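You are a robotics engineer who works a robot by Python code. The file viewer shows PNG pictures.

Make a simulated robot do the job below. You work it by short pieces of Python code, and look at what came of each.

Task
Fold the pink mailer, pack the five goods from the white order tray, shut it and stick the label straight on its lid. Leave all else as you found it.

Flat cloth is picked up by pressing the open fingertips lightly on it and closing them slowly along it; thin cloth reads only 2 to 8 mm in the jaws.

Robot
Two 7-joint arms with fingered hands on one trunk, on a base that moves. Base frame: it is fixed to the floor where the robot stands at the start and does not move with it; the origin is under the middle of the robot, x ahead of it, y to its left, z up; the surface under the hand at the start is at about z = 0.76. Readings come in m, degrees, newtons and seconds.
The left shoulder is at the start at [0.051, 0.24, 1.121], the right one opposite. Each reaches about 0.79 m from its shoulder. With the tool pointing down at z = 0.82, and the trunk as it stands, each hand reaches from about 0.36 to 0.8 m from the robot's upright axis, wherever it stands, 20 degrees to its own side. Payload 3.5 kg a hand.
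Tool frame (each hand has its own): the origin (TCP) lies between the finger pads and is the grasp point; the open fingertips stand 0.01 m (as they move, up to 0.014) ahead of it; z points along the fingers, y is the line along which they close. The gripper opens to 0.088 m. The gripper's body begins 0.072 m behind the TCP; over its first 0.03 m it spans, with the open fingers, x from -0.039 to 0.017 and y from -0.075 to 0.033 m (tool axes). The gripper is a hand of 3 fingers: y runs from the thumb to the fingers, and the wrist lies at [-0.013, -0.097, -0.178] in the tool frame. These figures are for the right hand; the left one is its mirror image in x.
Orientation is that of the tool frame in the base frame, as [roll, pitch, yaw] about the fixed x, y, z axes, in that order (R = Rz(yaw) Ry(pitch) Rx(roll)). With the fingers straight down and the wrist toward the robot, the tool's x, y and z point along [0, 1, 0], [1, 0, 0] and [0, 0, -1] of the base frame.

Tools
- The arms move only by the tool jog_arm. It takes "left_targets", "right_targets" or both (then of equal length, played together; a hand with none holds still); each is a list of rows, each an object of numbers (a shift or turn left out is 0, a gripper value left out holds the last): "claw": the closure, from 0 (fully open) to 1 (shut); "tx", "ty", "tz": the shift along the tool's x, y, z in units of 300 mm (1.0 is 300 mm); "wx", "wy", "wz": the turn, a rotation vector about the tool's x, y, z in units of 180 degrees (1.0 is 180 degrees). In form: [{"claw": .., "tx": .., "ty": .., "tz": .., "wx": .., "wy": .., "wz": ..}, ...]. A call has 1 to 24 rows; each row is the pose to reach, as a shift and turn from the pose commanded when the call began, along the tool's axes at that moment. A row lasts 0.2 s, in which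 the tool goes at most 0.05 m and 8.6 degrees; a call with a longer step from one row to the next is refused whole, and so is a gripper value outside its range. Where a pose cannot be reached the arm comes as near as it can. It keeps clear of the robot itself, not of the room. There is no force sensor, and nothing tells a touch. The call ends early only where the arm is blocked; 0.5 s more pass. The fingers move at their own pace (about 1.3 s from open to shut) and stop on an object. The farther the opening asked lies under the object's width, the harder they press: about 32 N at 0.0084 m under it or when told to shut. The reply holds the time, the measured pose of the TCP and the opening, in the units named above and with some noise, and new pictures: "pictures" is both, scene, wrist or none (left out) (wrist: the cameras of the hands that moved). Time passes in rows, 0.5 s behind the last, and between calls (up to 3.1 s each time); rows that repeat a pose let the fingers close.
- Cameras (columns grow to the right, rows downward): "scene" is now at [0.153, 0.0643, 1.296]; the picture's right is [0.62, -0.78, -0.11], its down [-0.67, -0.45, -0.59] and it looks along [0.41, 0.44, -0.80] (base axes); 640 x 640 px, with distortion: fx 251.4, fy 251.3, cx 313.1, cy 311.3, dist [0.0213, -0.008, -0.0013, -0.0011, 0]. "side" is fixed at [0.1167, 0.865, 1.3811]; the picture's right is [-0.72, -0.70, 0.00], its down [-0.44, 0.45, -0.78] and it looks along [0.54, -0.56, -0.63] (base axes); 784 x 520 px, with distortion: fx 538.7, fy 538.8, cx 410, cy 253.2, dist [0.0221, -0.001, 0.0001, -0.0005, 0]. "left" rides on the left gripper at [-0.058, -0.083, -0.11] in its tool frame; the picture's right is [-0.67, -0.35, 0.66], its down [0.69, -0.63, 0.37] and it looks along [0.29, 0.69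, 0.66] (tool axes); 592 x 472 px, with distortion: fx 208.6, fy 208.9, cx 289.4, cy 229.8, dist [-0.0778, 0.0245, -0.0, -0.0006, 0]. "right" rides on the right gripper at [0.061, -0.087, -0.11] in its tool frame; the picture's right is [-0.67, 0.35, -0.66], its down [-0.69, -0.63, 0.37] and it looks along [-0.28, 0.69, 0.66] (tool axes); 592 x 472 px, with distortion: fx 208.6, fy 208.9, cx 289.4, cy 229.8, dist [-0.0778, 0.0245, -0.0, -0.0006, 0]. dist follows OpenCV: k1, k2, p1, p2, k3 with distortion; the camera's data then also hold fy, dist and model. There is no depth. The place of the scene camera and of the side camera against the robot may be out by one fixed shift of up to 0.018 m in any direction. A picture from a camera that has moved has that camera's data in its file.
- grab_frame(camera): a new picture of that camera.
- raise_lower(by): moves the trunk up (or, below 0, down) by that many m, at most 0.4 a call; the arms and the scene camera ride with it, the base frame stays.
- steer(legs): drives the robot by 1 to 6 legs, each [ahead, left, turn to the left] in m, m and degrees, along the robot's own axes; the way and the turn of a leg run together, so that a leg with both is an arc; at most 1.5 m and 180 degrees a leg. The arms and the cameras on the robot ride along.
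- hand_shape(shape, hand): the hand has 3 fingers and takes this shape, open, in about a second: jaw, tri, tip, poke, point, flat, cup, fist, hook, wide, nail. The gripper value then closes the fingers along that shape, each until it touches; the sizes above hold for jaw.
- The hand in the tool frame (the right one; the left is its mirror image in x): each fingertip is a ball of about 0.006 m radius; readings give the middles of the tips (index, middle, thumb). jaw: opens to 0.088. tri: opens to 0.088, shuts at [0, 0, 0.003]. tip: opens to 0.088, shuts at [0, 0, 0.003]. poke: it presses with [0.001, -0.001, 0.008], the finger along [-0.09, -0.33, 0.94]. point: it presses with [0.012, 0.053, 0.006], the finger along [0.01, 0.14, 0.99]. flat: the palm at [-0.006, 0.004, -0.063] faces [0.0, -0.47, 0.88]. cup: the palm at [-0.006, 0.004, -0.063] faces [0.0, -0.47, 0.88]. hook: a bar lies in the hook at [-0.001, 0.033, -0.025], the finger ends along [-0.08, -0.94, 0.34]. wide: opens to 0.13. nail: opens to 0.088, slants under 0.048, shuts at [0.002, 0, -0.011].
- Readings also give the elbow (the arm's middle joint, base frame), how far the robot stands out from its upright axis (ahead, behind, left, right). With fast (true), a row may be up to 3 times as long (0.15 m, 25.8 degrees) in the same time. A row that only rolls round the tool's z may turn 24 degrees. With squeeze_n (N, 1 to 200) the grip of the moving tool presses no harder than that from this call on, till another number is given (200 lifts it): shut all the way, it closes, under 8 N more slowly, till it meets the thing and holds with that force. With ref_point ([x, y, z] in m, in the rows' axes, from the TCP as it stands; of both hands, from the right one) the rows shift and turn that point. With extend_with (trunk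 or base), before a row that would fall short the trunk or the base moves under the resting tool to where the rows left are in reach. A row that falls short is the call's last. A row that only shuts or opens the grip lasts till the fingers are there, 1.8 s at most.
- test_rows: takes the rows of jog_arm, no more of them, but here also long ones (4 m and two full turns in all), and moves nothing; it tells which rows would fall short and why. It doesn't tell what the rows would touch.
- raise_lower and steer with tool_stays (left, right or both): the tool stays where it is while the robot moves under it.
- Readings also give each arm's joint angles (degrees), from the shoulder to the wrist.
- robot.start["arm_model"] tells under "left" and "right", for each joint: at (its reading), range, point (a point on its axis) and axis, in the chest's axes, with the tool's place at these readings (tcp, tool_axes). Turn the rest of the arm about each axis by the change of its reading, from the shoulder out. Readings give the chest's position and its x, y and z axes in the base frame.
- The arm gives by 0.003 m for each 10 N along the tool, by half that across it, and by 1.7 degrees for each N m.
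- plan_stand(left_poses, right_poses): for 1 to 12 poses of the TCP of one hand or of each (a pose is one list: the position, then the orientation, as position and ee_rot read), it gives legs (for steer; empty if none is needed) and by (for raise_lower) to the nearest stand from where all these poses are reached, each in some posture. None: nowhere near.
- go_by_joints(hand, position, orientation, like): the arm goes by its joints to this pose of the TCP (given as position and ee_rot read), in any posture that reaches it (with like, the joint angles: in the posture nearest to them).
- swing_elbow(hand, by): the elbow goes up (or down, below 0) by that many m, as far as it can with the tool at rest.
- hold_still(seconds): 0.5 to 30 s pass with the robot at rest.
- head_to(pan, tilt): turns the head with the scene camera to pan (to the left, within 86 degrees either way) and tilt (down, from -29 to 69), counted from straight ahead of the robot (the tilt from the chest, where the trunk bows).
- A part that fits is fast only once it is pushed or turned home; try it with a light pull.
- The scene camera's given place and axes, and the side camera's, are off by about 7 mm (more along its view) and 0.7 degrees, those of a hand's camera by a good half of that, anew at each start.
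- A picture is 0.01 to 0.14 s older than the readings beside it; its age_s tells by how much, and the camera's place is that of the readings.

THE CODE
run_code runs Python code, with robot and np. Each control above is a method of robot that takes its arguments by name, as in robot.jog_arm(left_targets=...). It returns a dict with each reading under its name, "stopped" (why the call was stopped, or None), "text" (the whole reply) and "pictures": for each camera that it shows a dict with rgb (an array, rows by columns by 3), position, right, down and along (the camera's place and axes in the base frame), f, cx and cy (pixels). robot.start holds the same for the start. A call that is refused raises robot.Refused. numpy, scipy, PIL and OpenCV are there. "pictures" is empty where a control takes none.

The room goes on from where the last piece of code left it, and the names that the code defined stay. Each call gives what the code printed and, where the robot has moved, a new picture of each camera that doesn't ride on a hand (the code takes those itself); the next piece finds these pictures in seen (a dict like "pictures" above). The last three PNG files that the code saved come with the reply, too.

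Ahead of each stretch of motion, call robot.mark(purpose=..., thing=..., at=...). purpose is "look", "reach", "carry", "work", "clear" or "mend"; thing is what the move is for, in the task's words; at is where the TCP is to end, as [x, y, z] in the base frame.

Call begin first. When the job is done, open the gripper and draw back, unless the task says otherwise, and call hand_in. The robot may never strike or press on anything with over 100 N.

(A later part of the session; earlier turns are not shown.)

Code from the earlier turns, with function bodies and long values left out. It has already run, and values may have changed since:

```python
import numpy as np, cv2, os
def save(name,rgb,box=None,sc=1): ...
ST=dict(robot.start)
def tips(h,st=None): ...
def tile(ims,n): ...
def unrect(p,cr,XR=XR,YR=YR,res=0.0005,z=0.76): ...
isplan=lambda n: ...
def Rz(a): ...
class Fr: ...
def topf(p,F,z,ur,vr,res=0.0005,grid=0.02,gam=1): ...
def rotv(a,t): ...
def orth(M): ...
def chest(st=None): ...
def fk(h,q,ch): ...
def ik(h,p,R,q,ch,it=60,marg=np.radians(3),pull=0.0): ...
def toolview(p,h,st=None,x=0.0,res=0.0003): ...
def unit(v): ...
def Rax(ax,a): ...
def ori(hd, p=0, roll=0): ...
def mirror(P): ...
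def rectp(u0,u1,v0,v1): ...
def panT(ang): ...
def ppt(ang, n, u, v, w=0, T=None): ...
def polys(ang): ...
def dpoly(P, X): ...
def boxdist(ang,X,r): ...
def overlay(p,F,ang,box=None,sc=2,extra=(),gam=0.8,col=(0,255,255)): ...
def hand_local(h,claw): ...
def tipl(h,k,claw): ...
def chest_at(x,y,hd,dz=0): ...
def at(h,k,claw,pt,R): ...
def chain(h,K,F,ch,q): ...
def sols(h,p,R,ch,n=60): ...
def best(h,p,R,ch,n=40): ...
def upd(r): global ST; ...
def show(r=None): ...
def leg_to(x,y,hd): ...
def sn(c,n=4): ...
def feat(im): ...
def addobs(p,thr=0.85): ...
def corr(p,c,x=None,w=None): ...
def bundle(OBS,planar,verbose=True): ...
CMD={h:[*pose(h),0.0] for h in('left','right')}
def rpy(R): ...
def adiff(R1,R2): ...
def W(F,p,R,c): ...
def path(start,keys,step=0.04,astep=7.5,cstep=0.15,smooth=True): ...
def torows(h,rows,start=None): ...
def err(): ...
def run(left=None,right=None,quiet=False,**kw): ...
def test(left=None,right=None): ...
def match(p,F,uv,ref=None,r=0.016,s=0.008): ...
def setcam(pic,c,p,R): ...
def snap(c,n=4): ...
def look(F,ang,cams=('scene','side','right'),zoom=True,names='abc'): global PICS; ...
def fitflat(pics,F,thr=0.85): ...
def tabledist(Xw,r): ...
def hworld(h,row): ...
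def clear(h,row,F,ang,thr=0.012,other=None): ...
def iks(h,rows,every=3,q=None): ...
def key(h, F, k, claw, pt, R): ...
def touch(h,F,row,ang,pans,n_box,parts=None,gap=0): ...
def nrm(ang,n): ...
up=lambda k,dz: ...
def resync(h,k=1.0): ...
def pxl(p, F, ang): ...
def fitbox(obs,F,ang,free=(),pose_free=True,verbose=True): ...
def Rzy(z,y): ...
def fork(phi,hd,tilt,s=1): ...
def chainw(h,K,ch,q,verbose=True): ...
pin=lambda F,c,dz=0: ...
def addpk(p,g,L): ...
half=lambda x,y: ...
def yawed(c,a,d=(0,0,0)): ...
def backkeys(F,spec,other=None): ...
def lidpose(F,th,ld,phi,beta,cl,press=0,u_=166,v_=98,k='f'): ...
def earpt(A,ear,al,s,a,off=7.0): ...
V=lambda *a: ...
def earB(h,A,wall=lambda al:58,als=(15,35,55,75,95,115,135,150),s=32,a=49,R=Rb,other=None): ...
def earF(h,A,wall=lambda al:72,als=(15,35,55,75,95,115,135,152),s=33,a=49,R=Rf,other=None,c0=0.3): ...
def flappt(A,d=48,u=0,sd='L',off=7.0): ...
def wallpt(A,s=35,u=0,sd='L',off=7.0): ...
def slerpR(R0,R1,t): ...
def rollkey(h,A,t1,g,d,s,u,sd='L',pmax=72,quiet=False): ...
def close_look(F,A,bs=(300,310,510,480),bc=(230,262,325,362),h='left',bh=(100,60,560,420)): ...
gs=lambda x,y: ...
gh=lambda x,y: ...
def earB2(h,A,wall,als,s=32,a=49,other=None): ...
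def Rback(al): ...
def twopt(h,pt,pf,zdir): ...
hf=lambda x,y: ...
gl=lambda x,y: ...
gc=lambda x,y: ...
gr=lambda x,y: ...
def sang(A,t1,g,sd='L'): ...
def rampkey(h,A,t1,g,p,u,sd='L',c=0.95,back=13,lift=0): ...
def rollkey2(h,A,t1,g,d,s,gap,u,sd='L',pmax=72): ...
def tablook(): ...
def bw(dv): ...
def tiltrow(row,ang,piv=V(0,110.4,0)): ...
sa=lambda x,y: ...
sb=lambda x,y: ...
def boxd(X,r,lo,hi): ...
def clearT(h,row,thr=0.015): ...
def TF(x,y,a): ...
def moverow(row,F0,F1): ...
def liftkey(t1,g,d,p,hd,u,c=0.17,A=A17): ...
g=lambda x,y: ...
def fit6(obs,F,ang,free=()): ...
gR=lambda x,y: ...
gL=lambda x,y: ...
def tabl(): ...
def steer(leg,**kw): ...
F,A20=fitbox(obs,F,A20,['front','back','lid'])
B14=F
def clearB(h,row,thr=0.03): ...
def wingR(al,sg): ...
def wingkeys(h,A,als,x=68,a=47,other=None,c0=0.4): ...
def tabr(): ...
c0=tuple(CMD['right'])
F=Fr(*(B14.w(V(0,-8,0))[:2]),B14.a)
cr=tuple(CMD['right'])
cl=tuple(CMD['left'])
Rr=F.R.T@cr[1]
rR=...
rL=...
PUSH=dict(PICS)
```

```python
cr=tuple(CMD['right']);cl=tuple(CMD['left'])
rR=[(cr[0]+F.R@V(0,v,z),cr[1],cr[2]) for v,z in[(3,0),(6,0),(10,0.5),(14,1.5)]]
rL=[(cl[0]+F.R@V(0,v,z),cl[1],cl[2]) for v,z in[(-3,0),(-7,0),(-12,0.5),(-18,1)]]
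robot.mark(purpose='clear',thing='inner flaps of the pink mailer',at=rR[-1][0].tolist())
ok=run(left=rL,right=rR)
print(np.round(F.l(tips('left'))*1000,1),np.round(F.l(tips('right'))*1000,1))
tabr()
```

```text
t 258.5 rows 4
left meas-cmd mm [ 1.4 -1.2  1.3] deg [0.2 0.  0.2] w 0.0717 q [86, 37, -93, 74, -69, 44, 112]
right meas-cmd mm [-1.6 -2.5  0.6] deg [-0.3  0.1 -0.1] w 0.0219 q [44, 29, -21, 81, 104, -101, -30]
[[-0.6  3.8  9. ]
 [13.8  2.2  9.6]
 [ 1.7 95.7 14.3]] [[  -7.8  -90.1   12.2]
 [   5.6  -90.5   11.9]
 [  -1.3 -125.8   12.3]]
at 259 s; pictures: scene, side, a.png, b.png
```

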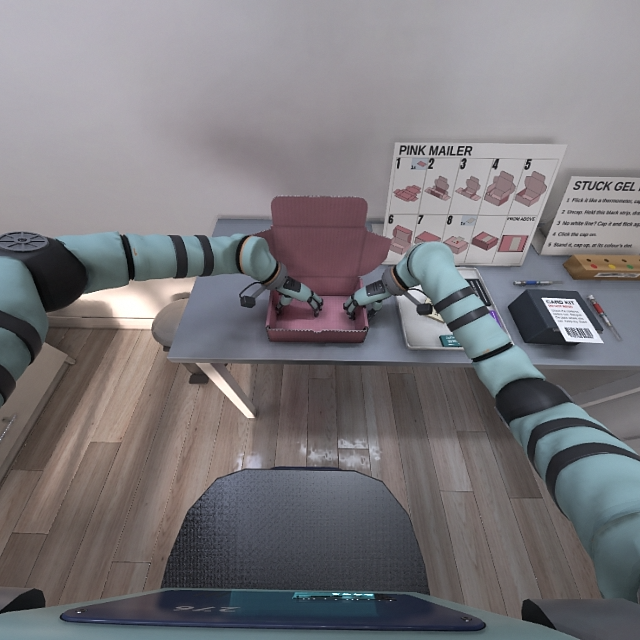

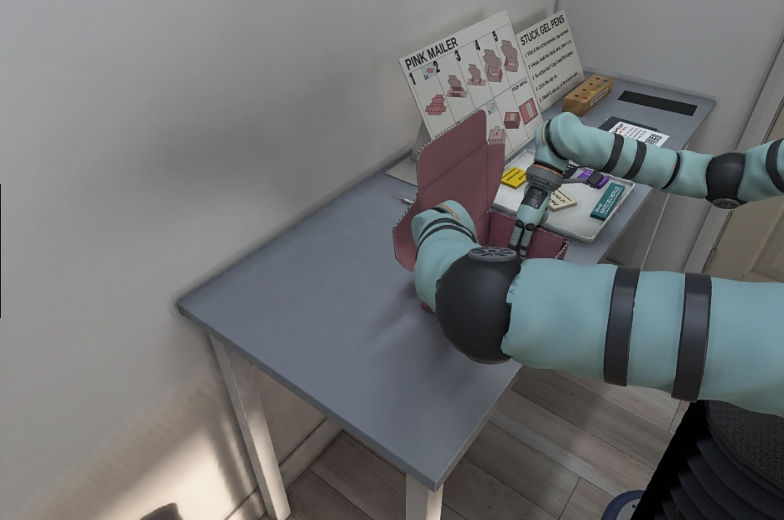

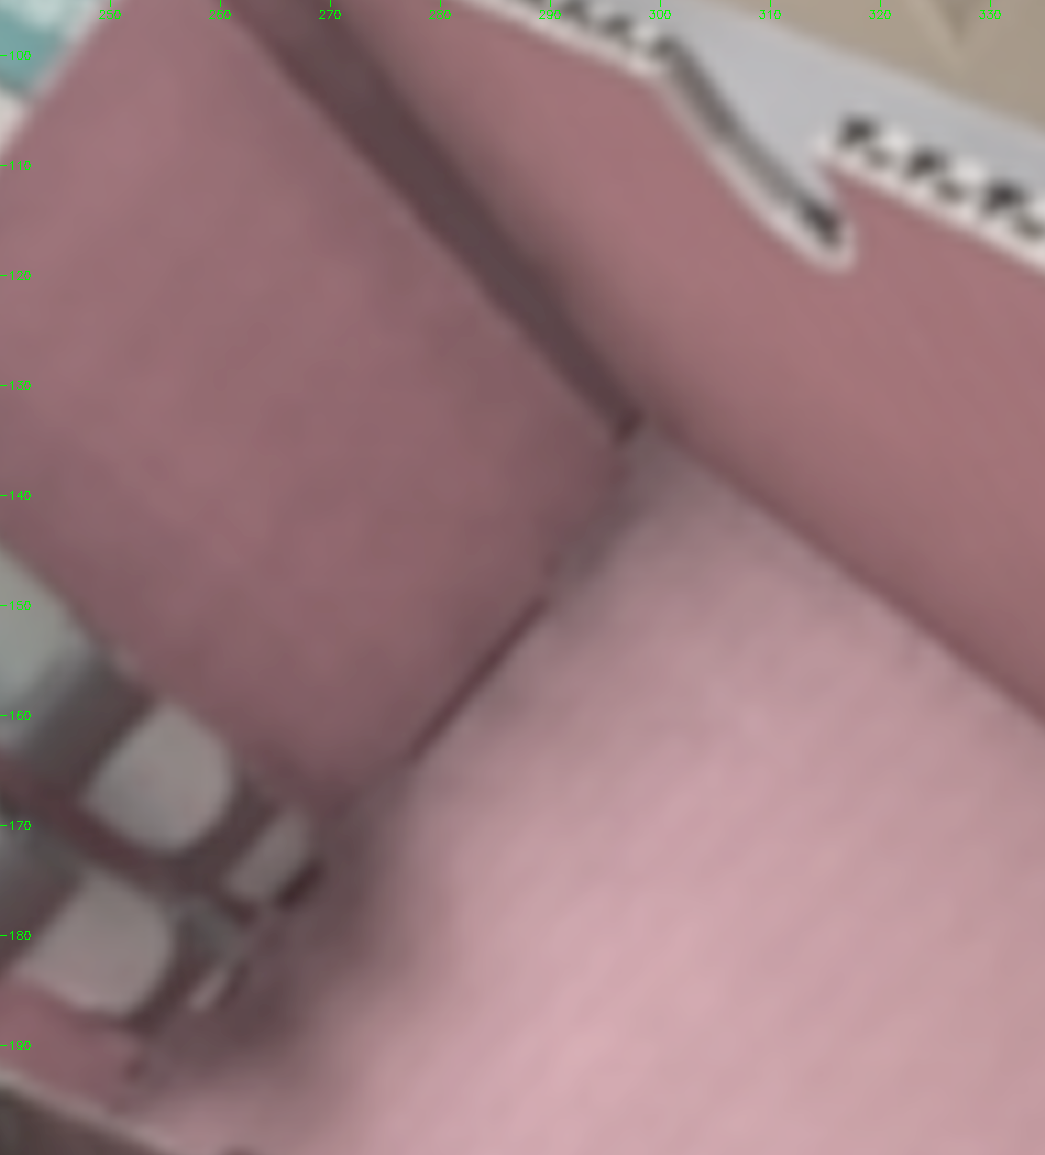

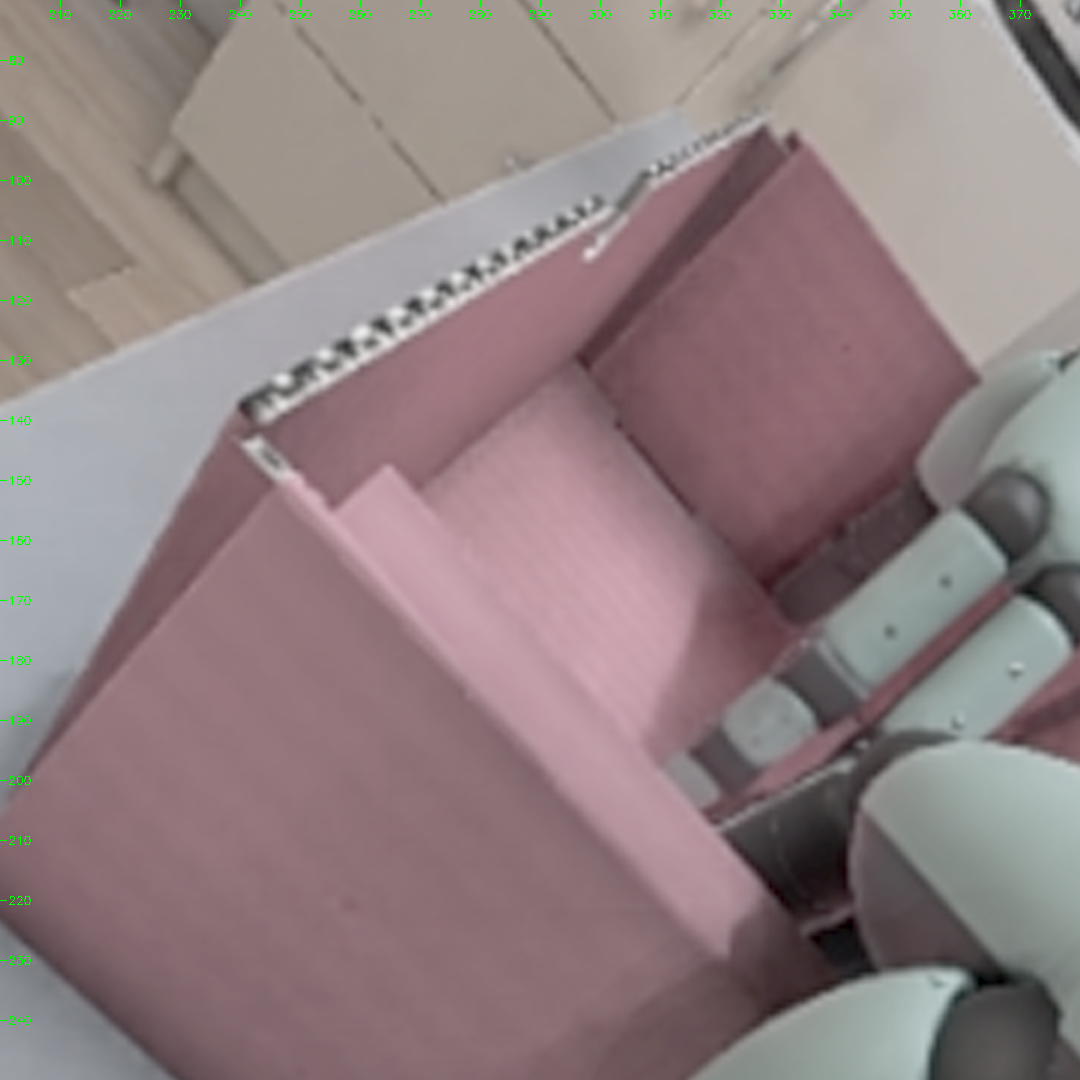

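```python
def strip(p,a,b,ext=0.7,w=7,sc=20):
    a=np.array(a,float);b=np.array(b,float);L=np.linalg.norm(b-a);e=(b-a)/L;n=np.array([-e[1],e[0]])
    if n[1]<0:n=-n
    s=np.arange(-ext*L,(1+ext)*L,1/sc);t=np.arange(-w,w,1/sc)
    X=a[None,None]+s[None,:,None]*e+t[:,None,None]*n
    im=cv2.remap(p['rgb'].astype(np.float32),X[...,0].astype(np.float32),X[...,1].astype(np.float32),cv2.INTER_LANCZOS4)
    g=im.mean(2);m=(s>0.2*L)&(s<0.8*L);prof=g[:,m].mean(1);side=g[:,(s<-0.15*L)&(s>-0.35*L)].mean(1)
    print('tab ',np.round(prof[::sc//2]).astype(int).tolist());print('side',np.round(side[::sc//2]).astype(int).tolist())
    lo,hi=np.percentile(im,0.5),np.percentile(im,99);return np.clip((im-lo)/(hi-lo)*255,0,255).astype(np.uint8)
f11=lambda x,y:(240+x/11,95+y/11);f6=lambda x,y:(200+x/6,70+y/6)
ims=[strip(PUSH['left'],f11(515,515),f11(355,710)),strip(PICS['left'],f11(552,585),f11(400,772)),strip(PUSH['right'],f6(628,417),f6(698,508)),strip(PICS['right'],f6(618,424),f6(692,516))]
save('a.png',tile(ims,1))
```

```text
tab  [57, 57, 56, 55, 54, 53, 52, 51, 50, 50, 48, 43, 35, 28, 31, 44, 62, 75, 81, 82, 82, 83, 84, 85, 86, 88, 90, 92]
side [51, 50, 49, 49, 48, 47, 46, 45, 44, 42, 42, 43, 47, 49, 51, 53, 55, 59, 62, 65, 68, 71, 74, 77, 80, 82, 83, 85]
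tab  [64, 64, 63, 62, 60, 59, 58, 57, 56, 55, 55, 53, 48, 41, 38, 45, 59, 71, 77, 80, 81, 83, 85, 87, 90, 93, 96, 98]
side [61, 60, 59, 58, 57, 55, 54, 53, 53, 52, 51, 50, 49, 50, 51, 52, 52, 55, 60, 66, 72, 77, 81, 84, 87, 89, 91, 93]
tab  [55, 54, 52, 51, 51, 50, 49, 48, 47, 46, 44, 42, 35, 26, 28, 48, 70, 80, 80, 80, 82, 84, 87, 89, 93, 96, 98, 101]
side [46, 46, 45, 44, 44, 43, 43, 42, 41, 41, 39, 37, 40, 47, 54, 57, 58, 60, 63, 66, 69, 73, 76, 79, 81, 85, 88, 90]
tab  [56, 55, 55, 54, 53, 52, 51, 51, 50, 49, 48, 46, 39, 31, 36, 57, 76, 81, 80, 80, 82, 85, 86, 88, 91, 94, 96, 98]
side [49, 49, 48, 47, 47, 47, 47, 46, 45, 43, 41, 42, 47, 53, 55, 56, 58, 61, 64, 66, 70, 75, 79, 81, 83, 86, 88, 89]
at 259 s; pictures: a.png
```

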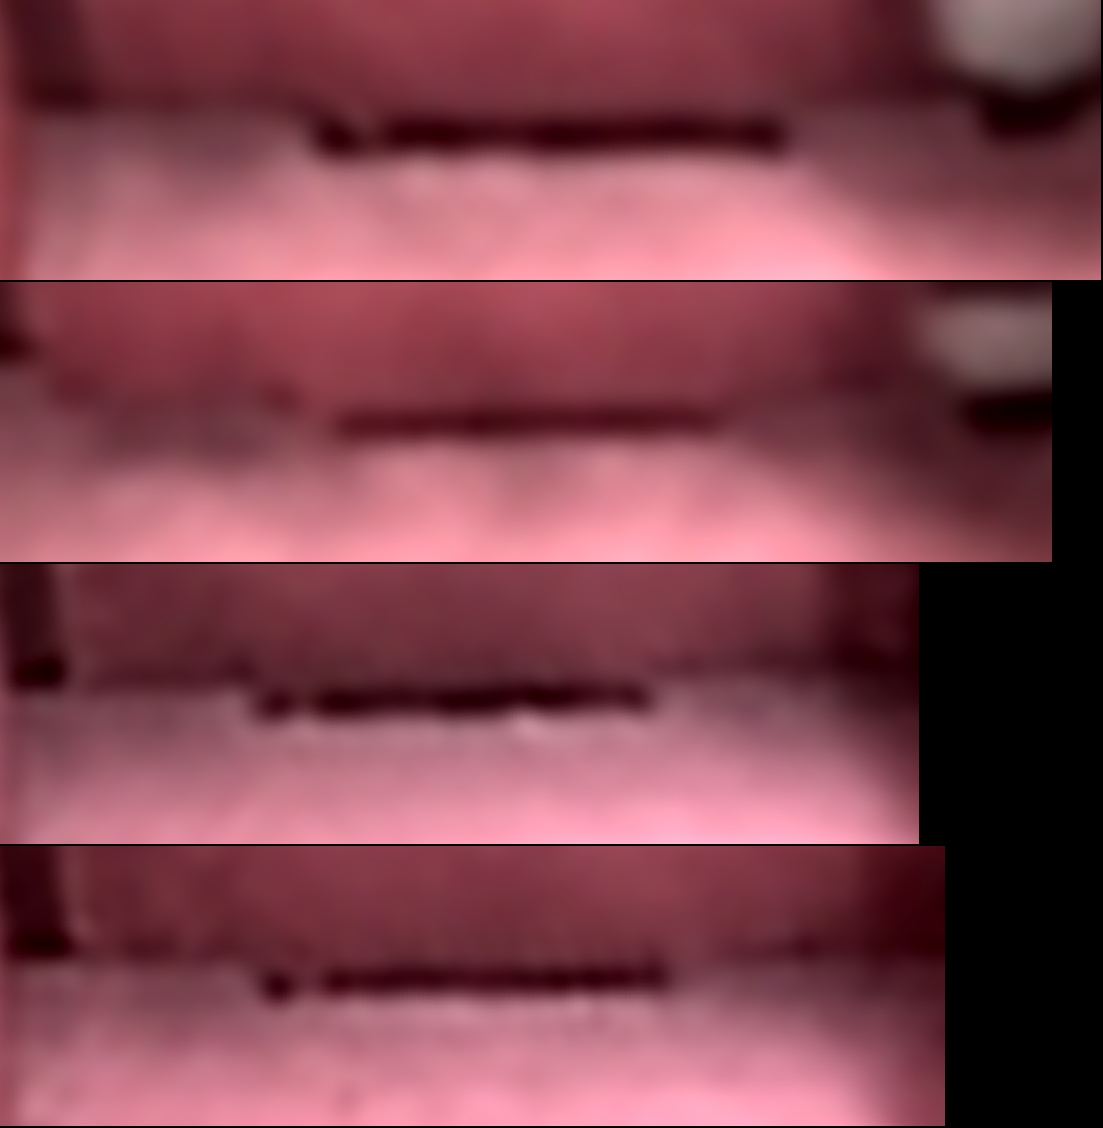

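```python
cr=tuple(CMD['right']);Rr=F.R.T@cr[1]
holdL=W(F,V(2,42,3.0),ori(-88,0),0.2)
rL=[W(F,V(2,43,8),ori(-88,0),0.2),holdL]
rR=[key('right',F,'f',c,V(1,v,z),Rr) for c,v,z in[(0.66,-88,15),(0.6,-90,16),(0.6,-93,15),(0.6,-95,13),(0.6,-95,10),(0.6,-95,7),(0.6,-95,4.5),(0.6,-95,4.5)]]
robot.mark(purpose='mend',thing='press the right side wall of the pink mailer down into its slots',at=rR[-1][0].tolist())
ok=run(left=rL,right=rR)
print(np.round(F.l(tips('left'))*1000,1),np.round(F.l(tips('right'))*1000,1))
tabr();PRESS=dict(PICS)
save('c.png',tile([strip(PUSH['left'],f11(515,515),f11(355,710)),strip(PICS['left'],f11(552,545),f11(388,742))],1))
```

```text
t 260.7 rows 8
left meas-cmd mm [1.5 0.7 9.1] deg [-0.6 -0.7  0.3] w 0.0691 q [85, 36, -92, 72, -68, 44, 110]
right meas-cmd mm [-2.4 -0.1  4.6] deg [-0.   0.1 -0. ] w 0.0349 q [44, 30, -20, 79, 105, -102, -32]
[[-0.1  1.6  8.3]
 [14.   4.1  8.4]
 [ 2.  82.5  7.9]] [[  -7.9  -95.3    9. ]
 [   6.5  -95.1    8.6]
 [  -1.9 -142.5    7.4]]
tab  [57, 57, 56, 55, 54, 53, 52, 51, 50, 50, 48, 43, 35, 28, 31, 44, 62, 75, 81, 82, 82, 83, 84, 85, 86, 88, 90, 92]
side [51, 50, 49, 49, 48, 47, 46, 45, 44, 42, 42, 43, 47, 49, 51, 53, 55, 59, 62, 65, 68, 71, 74, 77, 80, 82, 83, 85]
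tab  [58, 57, 56, 55, 54, 53, 52, 51, 50, 49, 48, 47, 46, 46, 45, 43, 39, 33, 31, 38, 53, 67, 74, 76, 77, 77, 78, 80]
side [53, 52, 51, 51, 50, 50, 49, 48, 48, 47, 45, 44, 44, 43, 42, 42, 45, 48, 50, 51, 54, 57, 61, 64, 67, 70, 73, 76]
at 261 s; pictures: scene, side, a.png, b.png, c.png
```

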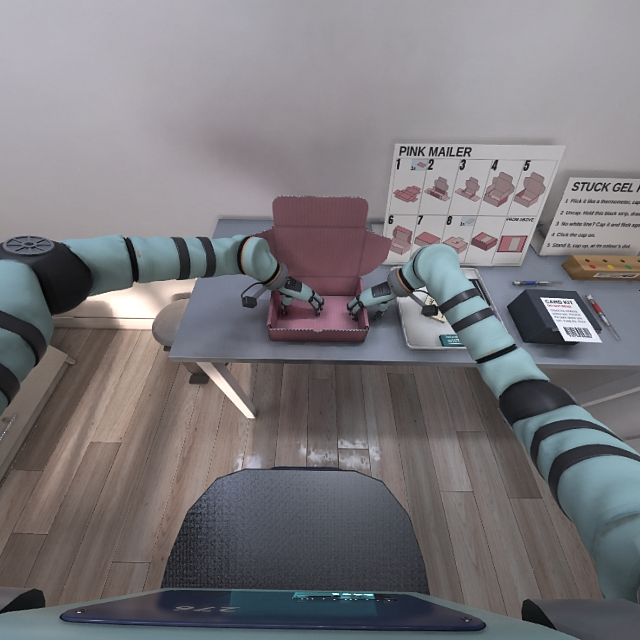

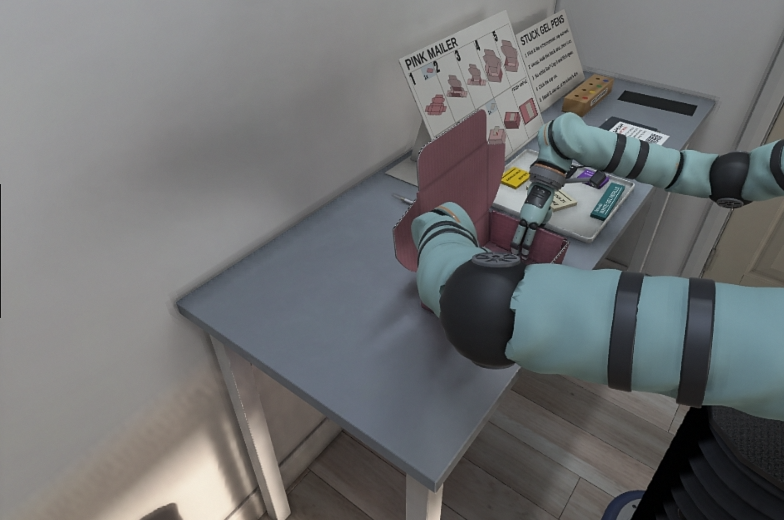

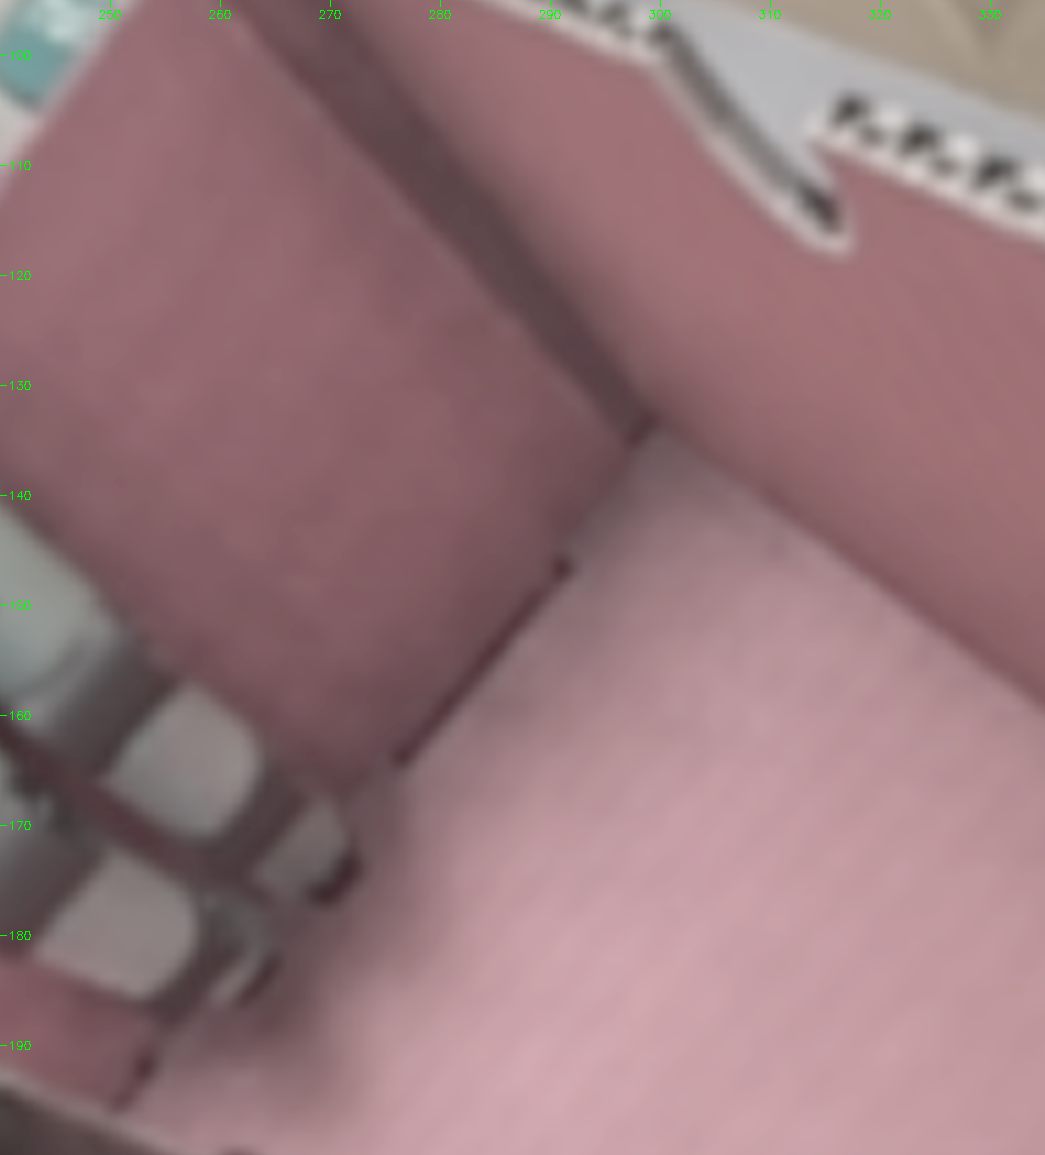

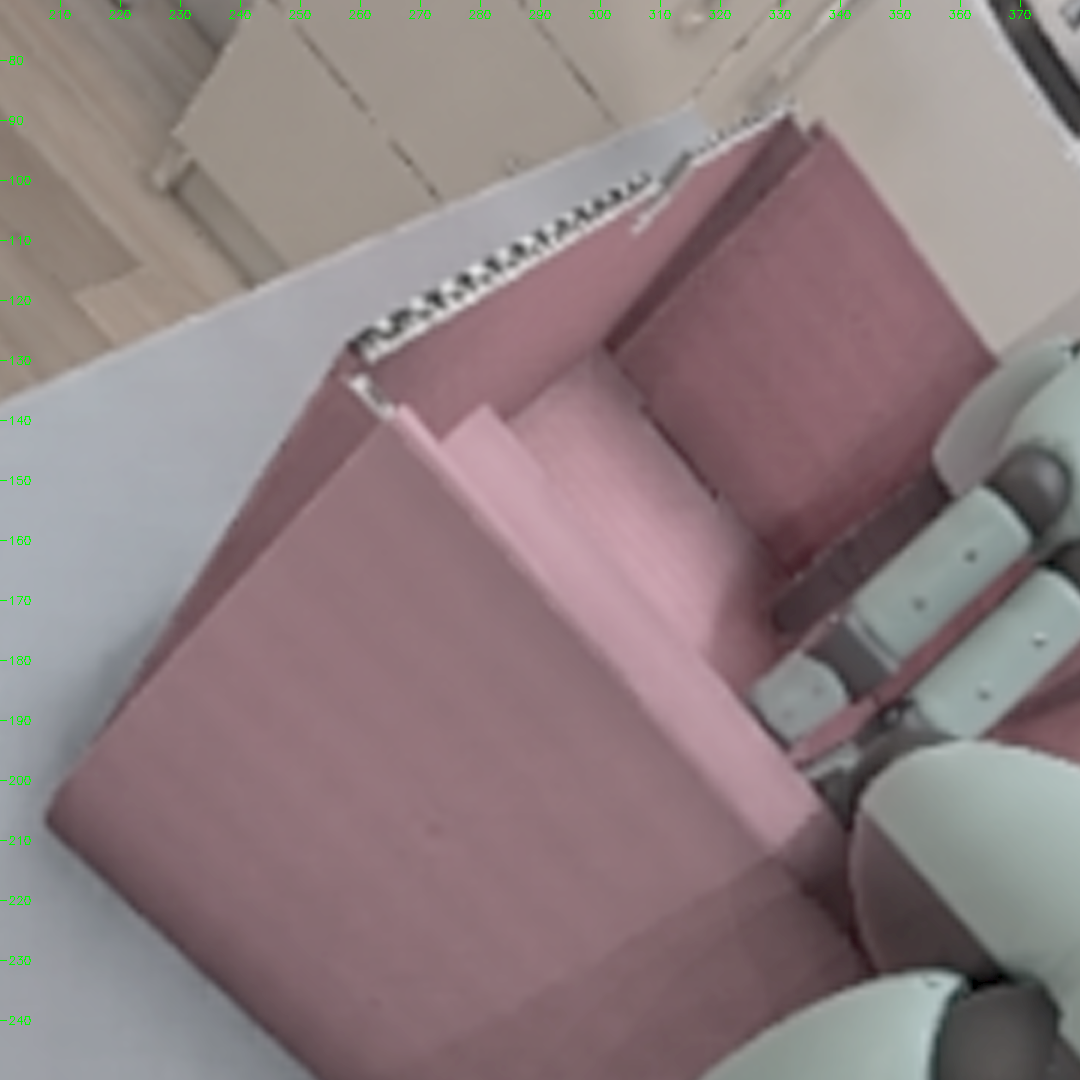

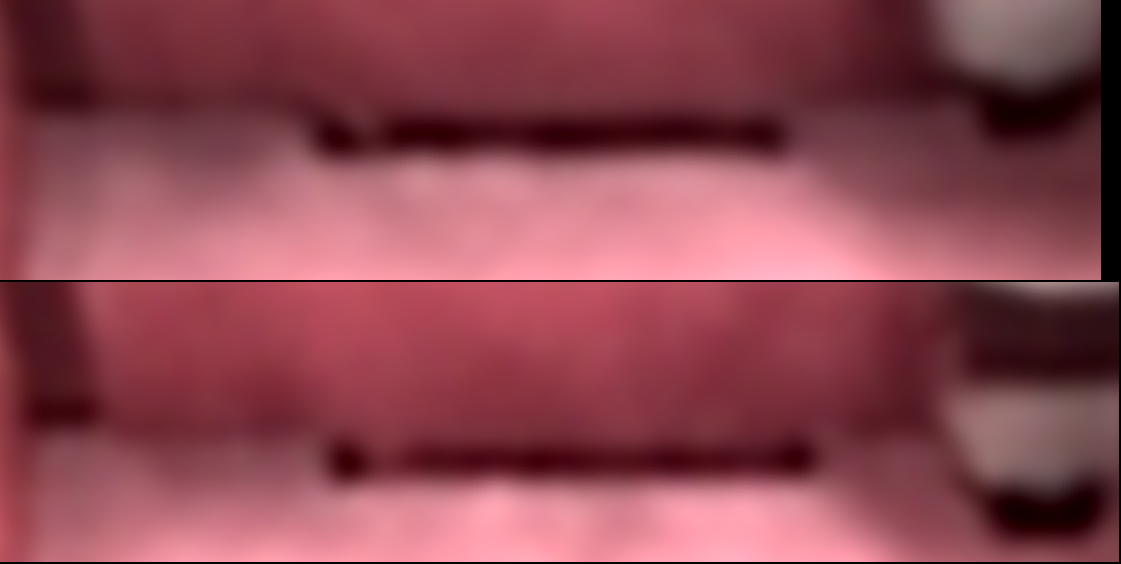

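```python
rR=[key('right',F,'f',c,V(1,v,z),Rr) for c,v,z in[(0.6,-95,8),(0.6,-94,10.5),(0.6,-92.5,11),(0.6,-91,11.5),(0.6,-89,12),(0.6,-86,12.5)]]
robot.mark(purpose='clear',thing='right inner flap of the pink mailer',at=rR[-1][0].tolist())
ok=run(right=rR)
print(np.round(F.l(tips('left'))*1000,1),np.round(F.l(tips('right'))*1000,1))
tabr()
save('c.png',tile([strip(PRESS['left'],f11(565,565),f11(400,762)),strip(PICS['left'],f11(565,565),f11(400,762))],1))
```

```text
t 263.2 rows 6
left meas-cmd mm [ 2.1 -1.6  8.2] deg [-0.7 -0.6  0.1] w 0.0707 q [85, 36, -92, 72, -68, 44, 110]
right meas-cmd mm [-1.9 -1.8  1.1] deg [-0.3 -0.  -0. ] w 0.0358 q [44, 29, -19, 80, 104, -103, -30]
[[ 0.1 -0.8  7.5]
 [15.  -2.1  8.8]
 [ 2.7 82.4  8.2]] [[  -7.5  -88.1   13.4]
 [   5.7  -87.1   13.4]
 [  -1.6 -135.3   12. ]]
tab  [54, 53, 52, 51, 49, 48, 47, 47, 46, 45, 45, 43, 39, 33, 31, 39, 54, 67, 75, 77, 77, 77, 79, 81, 82, 84, 86, 88]
side [50, 50, 49, 48, 47, 46, 45, 44, 44, 43, 42, 43, 46, 48, 50, 52, 55, 58, 62, 65, 67, 70, 74, 77, 80, 83, 85, 87]
tab  [71, 70, 69, 69, 68, 68, 67, 67, 66, 65, 64, 63, 63, 62, 61, 60, 60, 58, 53, 46, 41, 44, 53, 61, 66, 69, 72, 78]
side [63, 62, 62, 62, 62, 62, 62, 61, 61, 60, 59, 58, 57, 56, 55, 53, 49, 45, 42, 41, 41, 42, 44, 49, 55, 62, 70, 77]
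at 263 s; pictures: scene, side, a.png, b.png, c.png
```

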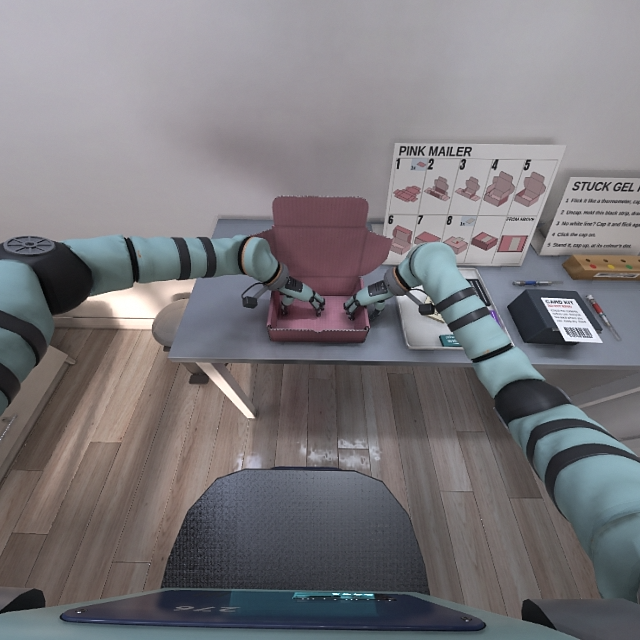

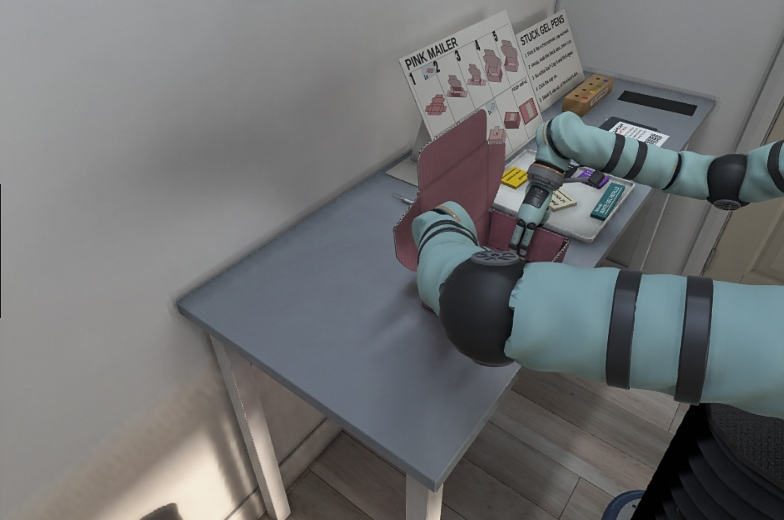

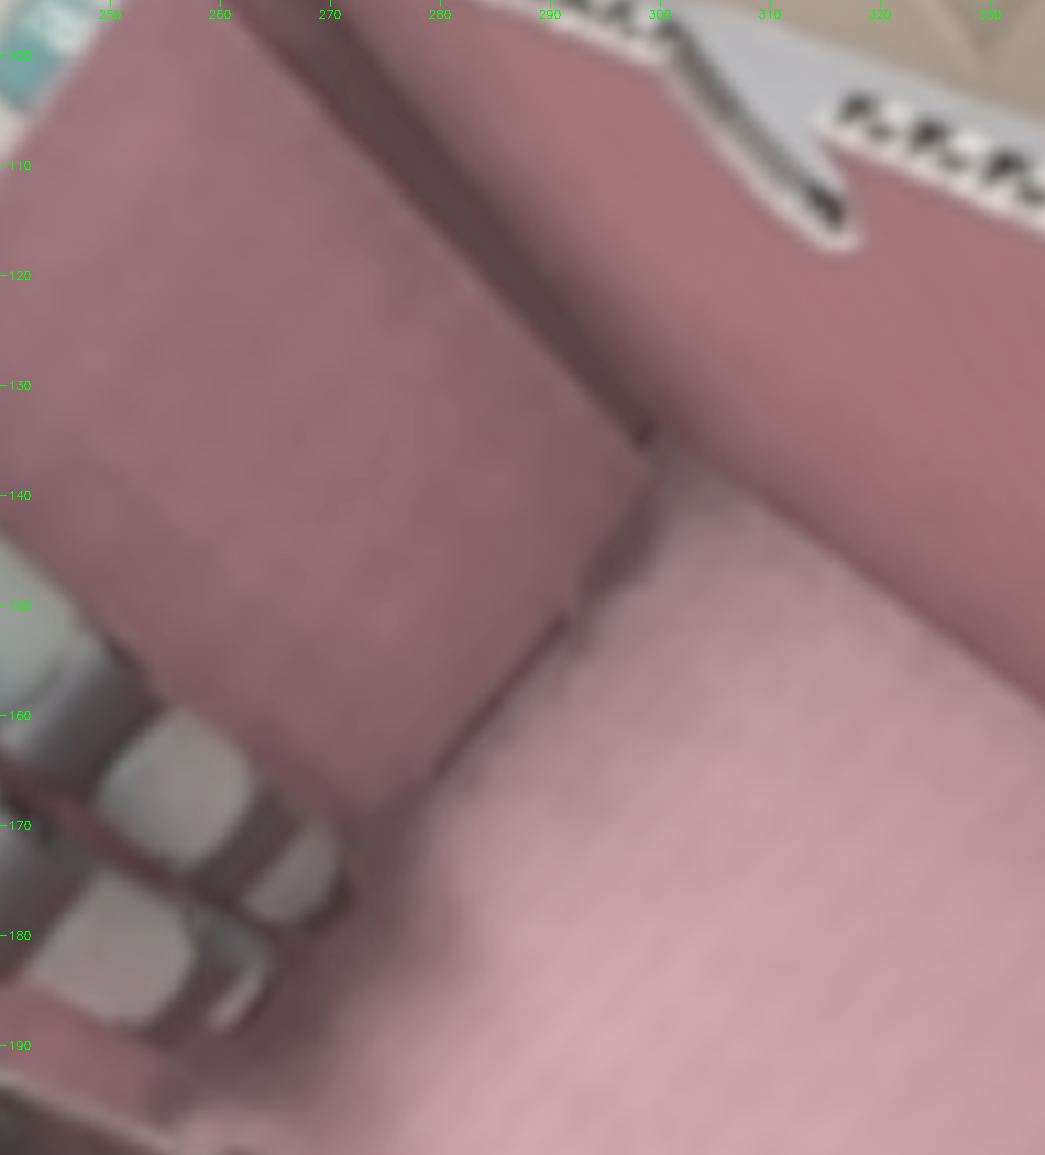

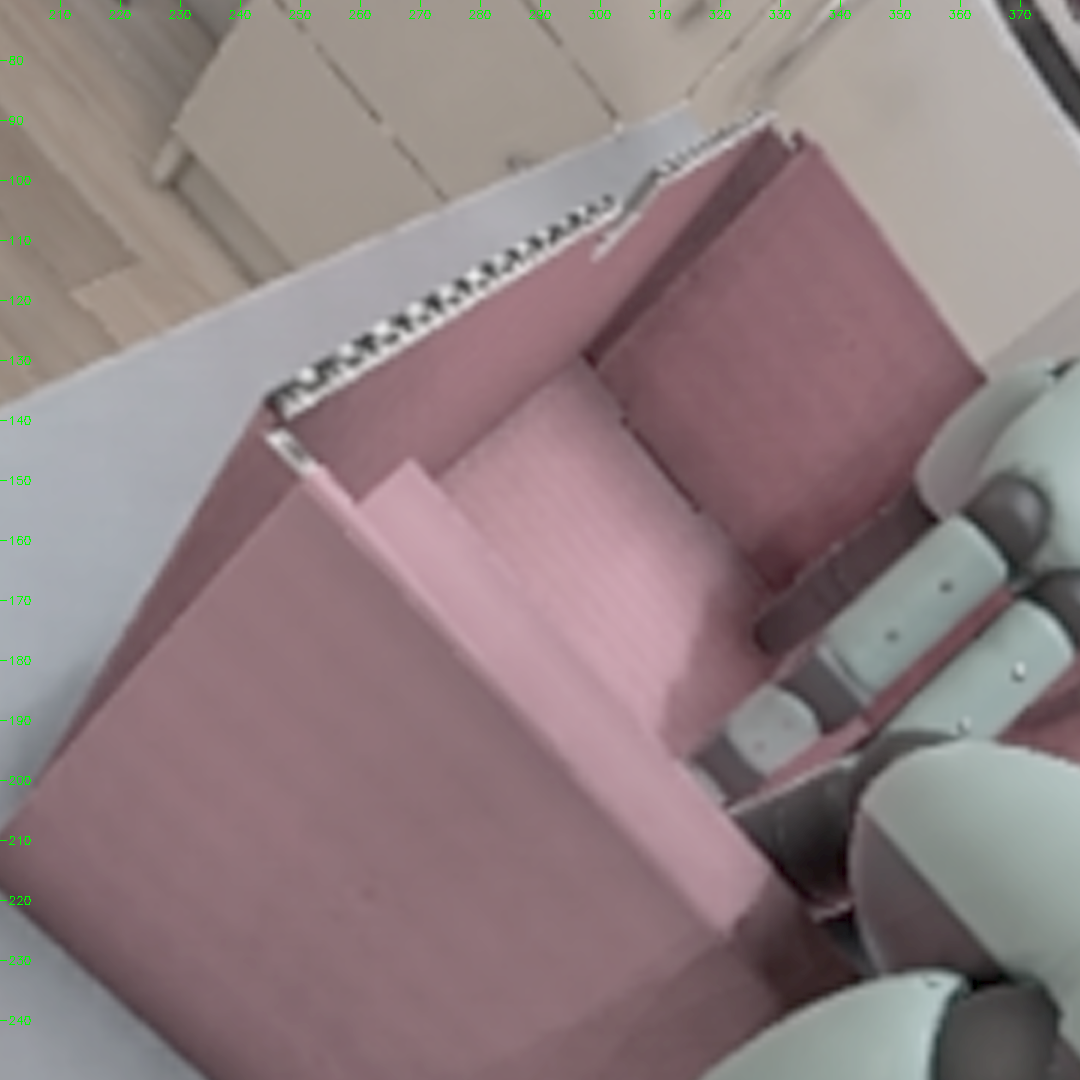

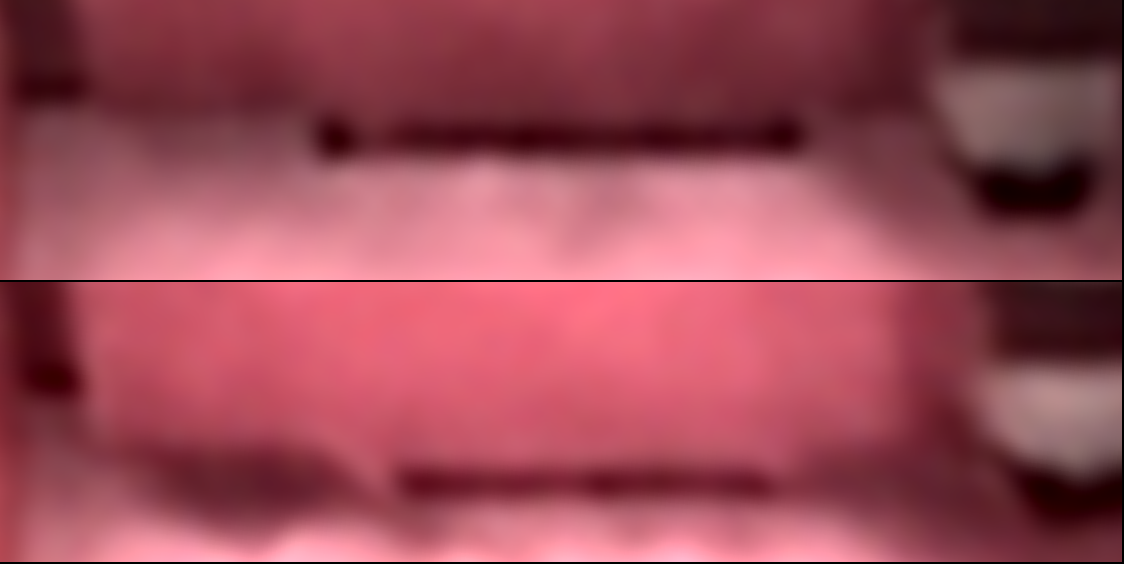

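```python
rR=[key('right',F,'f',0.6,V(u,v,z),Rr) for u,v,z in[(10,-87,13),(19,-89,13),(23,-93,12),(23,-95.5,9),(23,-95.5,5),(23,-95.5,4)]]
Rl=ori(-90,0)
top=lambda z,v=-105:key('left',F,'f',0.2,V(-42,v,z),Rl)
kL=[up(holdL,0.045),W(F,V(-16,20,92),Rl,0.2),top(92,-80),top(83)+(0.02,)]
rL=path(tuple(CMD['left']),kL,step=0.035)
for i,r in enumerate(rL): print(i,np.round(F.l(r[0])*1000),clear('left',r,F,A20,0.012,other=rR[-1]))
print(clear('right',rR[-1],F,A20,0.02))
rL=[tuple(CMD['left'])]*5+rL
t=test(left=rL+[top(68)],right=rR)
if 'every row' in t['text']:
    robot.mark(purpose='mend',thing='top of the right side wall of the pink mailer, to press its tabs in',at=top(76)[0].tolist())
    ok=run(left=rL,right=rR)
    print(np.round(F.l(tips('left'))*1000,1),np.round(F.l(tips('right'))*1000,1))
    p=sn('left',12);PICS['left']=p;save('a.png',overlay(p,F,None,(200,170,400,370),5.5,[],gam=0.6))
    p=sn('right',12);PICS['right']=p;save('b.png',overlay(p,F,None,(200,70,400,270),5.5,[],gam=0.6))
    p=sn('scene',8);PICS['scene']=p;save('c.png',overlay(p,F,None,(320,275,390,350),13,[]))
```

```text
0 [ 2. 42. 39.] 
1 [-4. 35. 74.] 
2 [-19.  15.  93.] 
3 [-37. -19.  94.] 
4 [-45. -47.  94.] 
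5 [-44. -64.  86.] idx/eFR 9, mid/eFR 8, idx/sR 7, mid/sR 6, idx/tR 6, mid/tR 6, idx/iR 6, mid/iR 6, mid/other 11
idx/floor -4, mid/floor -4, idx/eBR 5, mid/eBR 4, palm/eBR -4, idx/eFR 17, palm/eFR 17, flange/wR 17, idx/sR 6, mid/sR 7, palm/sR -5, thb/sR 19, idx/tR -0, mid/tR 0, palm/tR -8, thb/tR 19, idx/iR -1, mid/iR 0, palm/iR -8, idx/table -2, mid/table -2, thb/table -3
every row is in reach
left fingertips at the last pose, as now bent (base frame): [[0.446, 0.159, 0.828], [0.46, 0.158, 0.829], [0.443, 0.242, 0.83]]
right fingertips at the last pose, as now bent (base frame): [[0.508, 0.174, 0.765], [0.521, 0.176, 0.765], [0.519, 0.127, 0.763]]
t 266.6 rows 11
left meas-cmd mm [ 0.7 -0.8 -0.1] deg [0.1 0.1 0.3] w 0.071 q [99, 28, -96, 81, -73, 40, 135]
right meas-cmd mm [ 1.  -2.4  5.3] deg [ 0.2  0.  -0.1] w 0.0346 q [47, 28, -18, 72, 105, -102, -36]
[[ -48.6 -105.8   81.2]
 [ -33.6 -105.7   82.8]
 [ -43.2  -22.9   82.9]] [[  17.2  -98.7    8.3]
 [  30.6  -97.4    9.3]
 [  23.2 -145.6    7.5]]
at 267 s; pictures: scene, side, a.png, b.png, c.png
```

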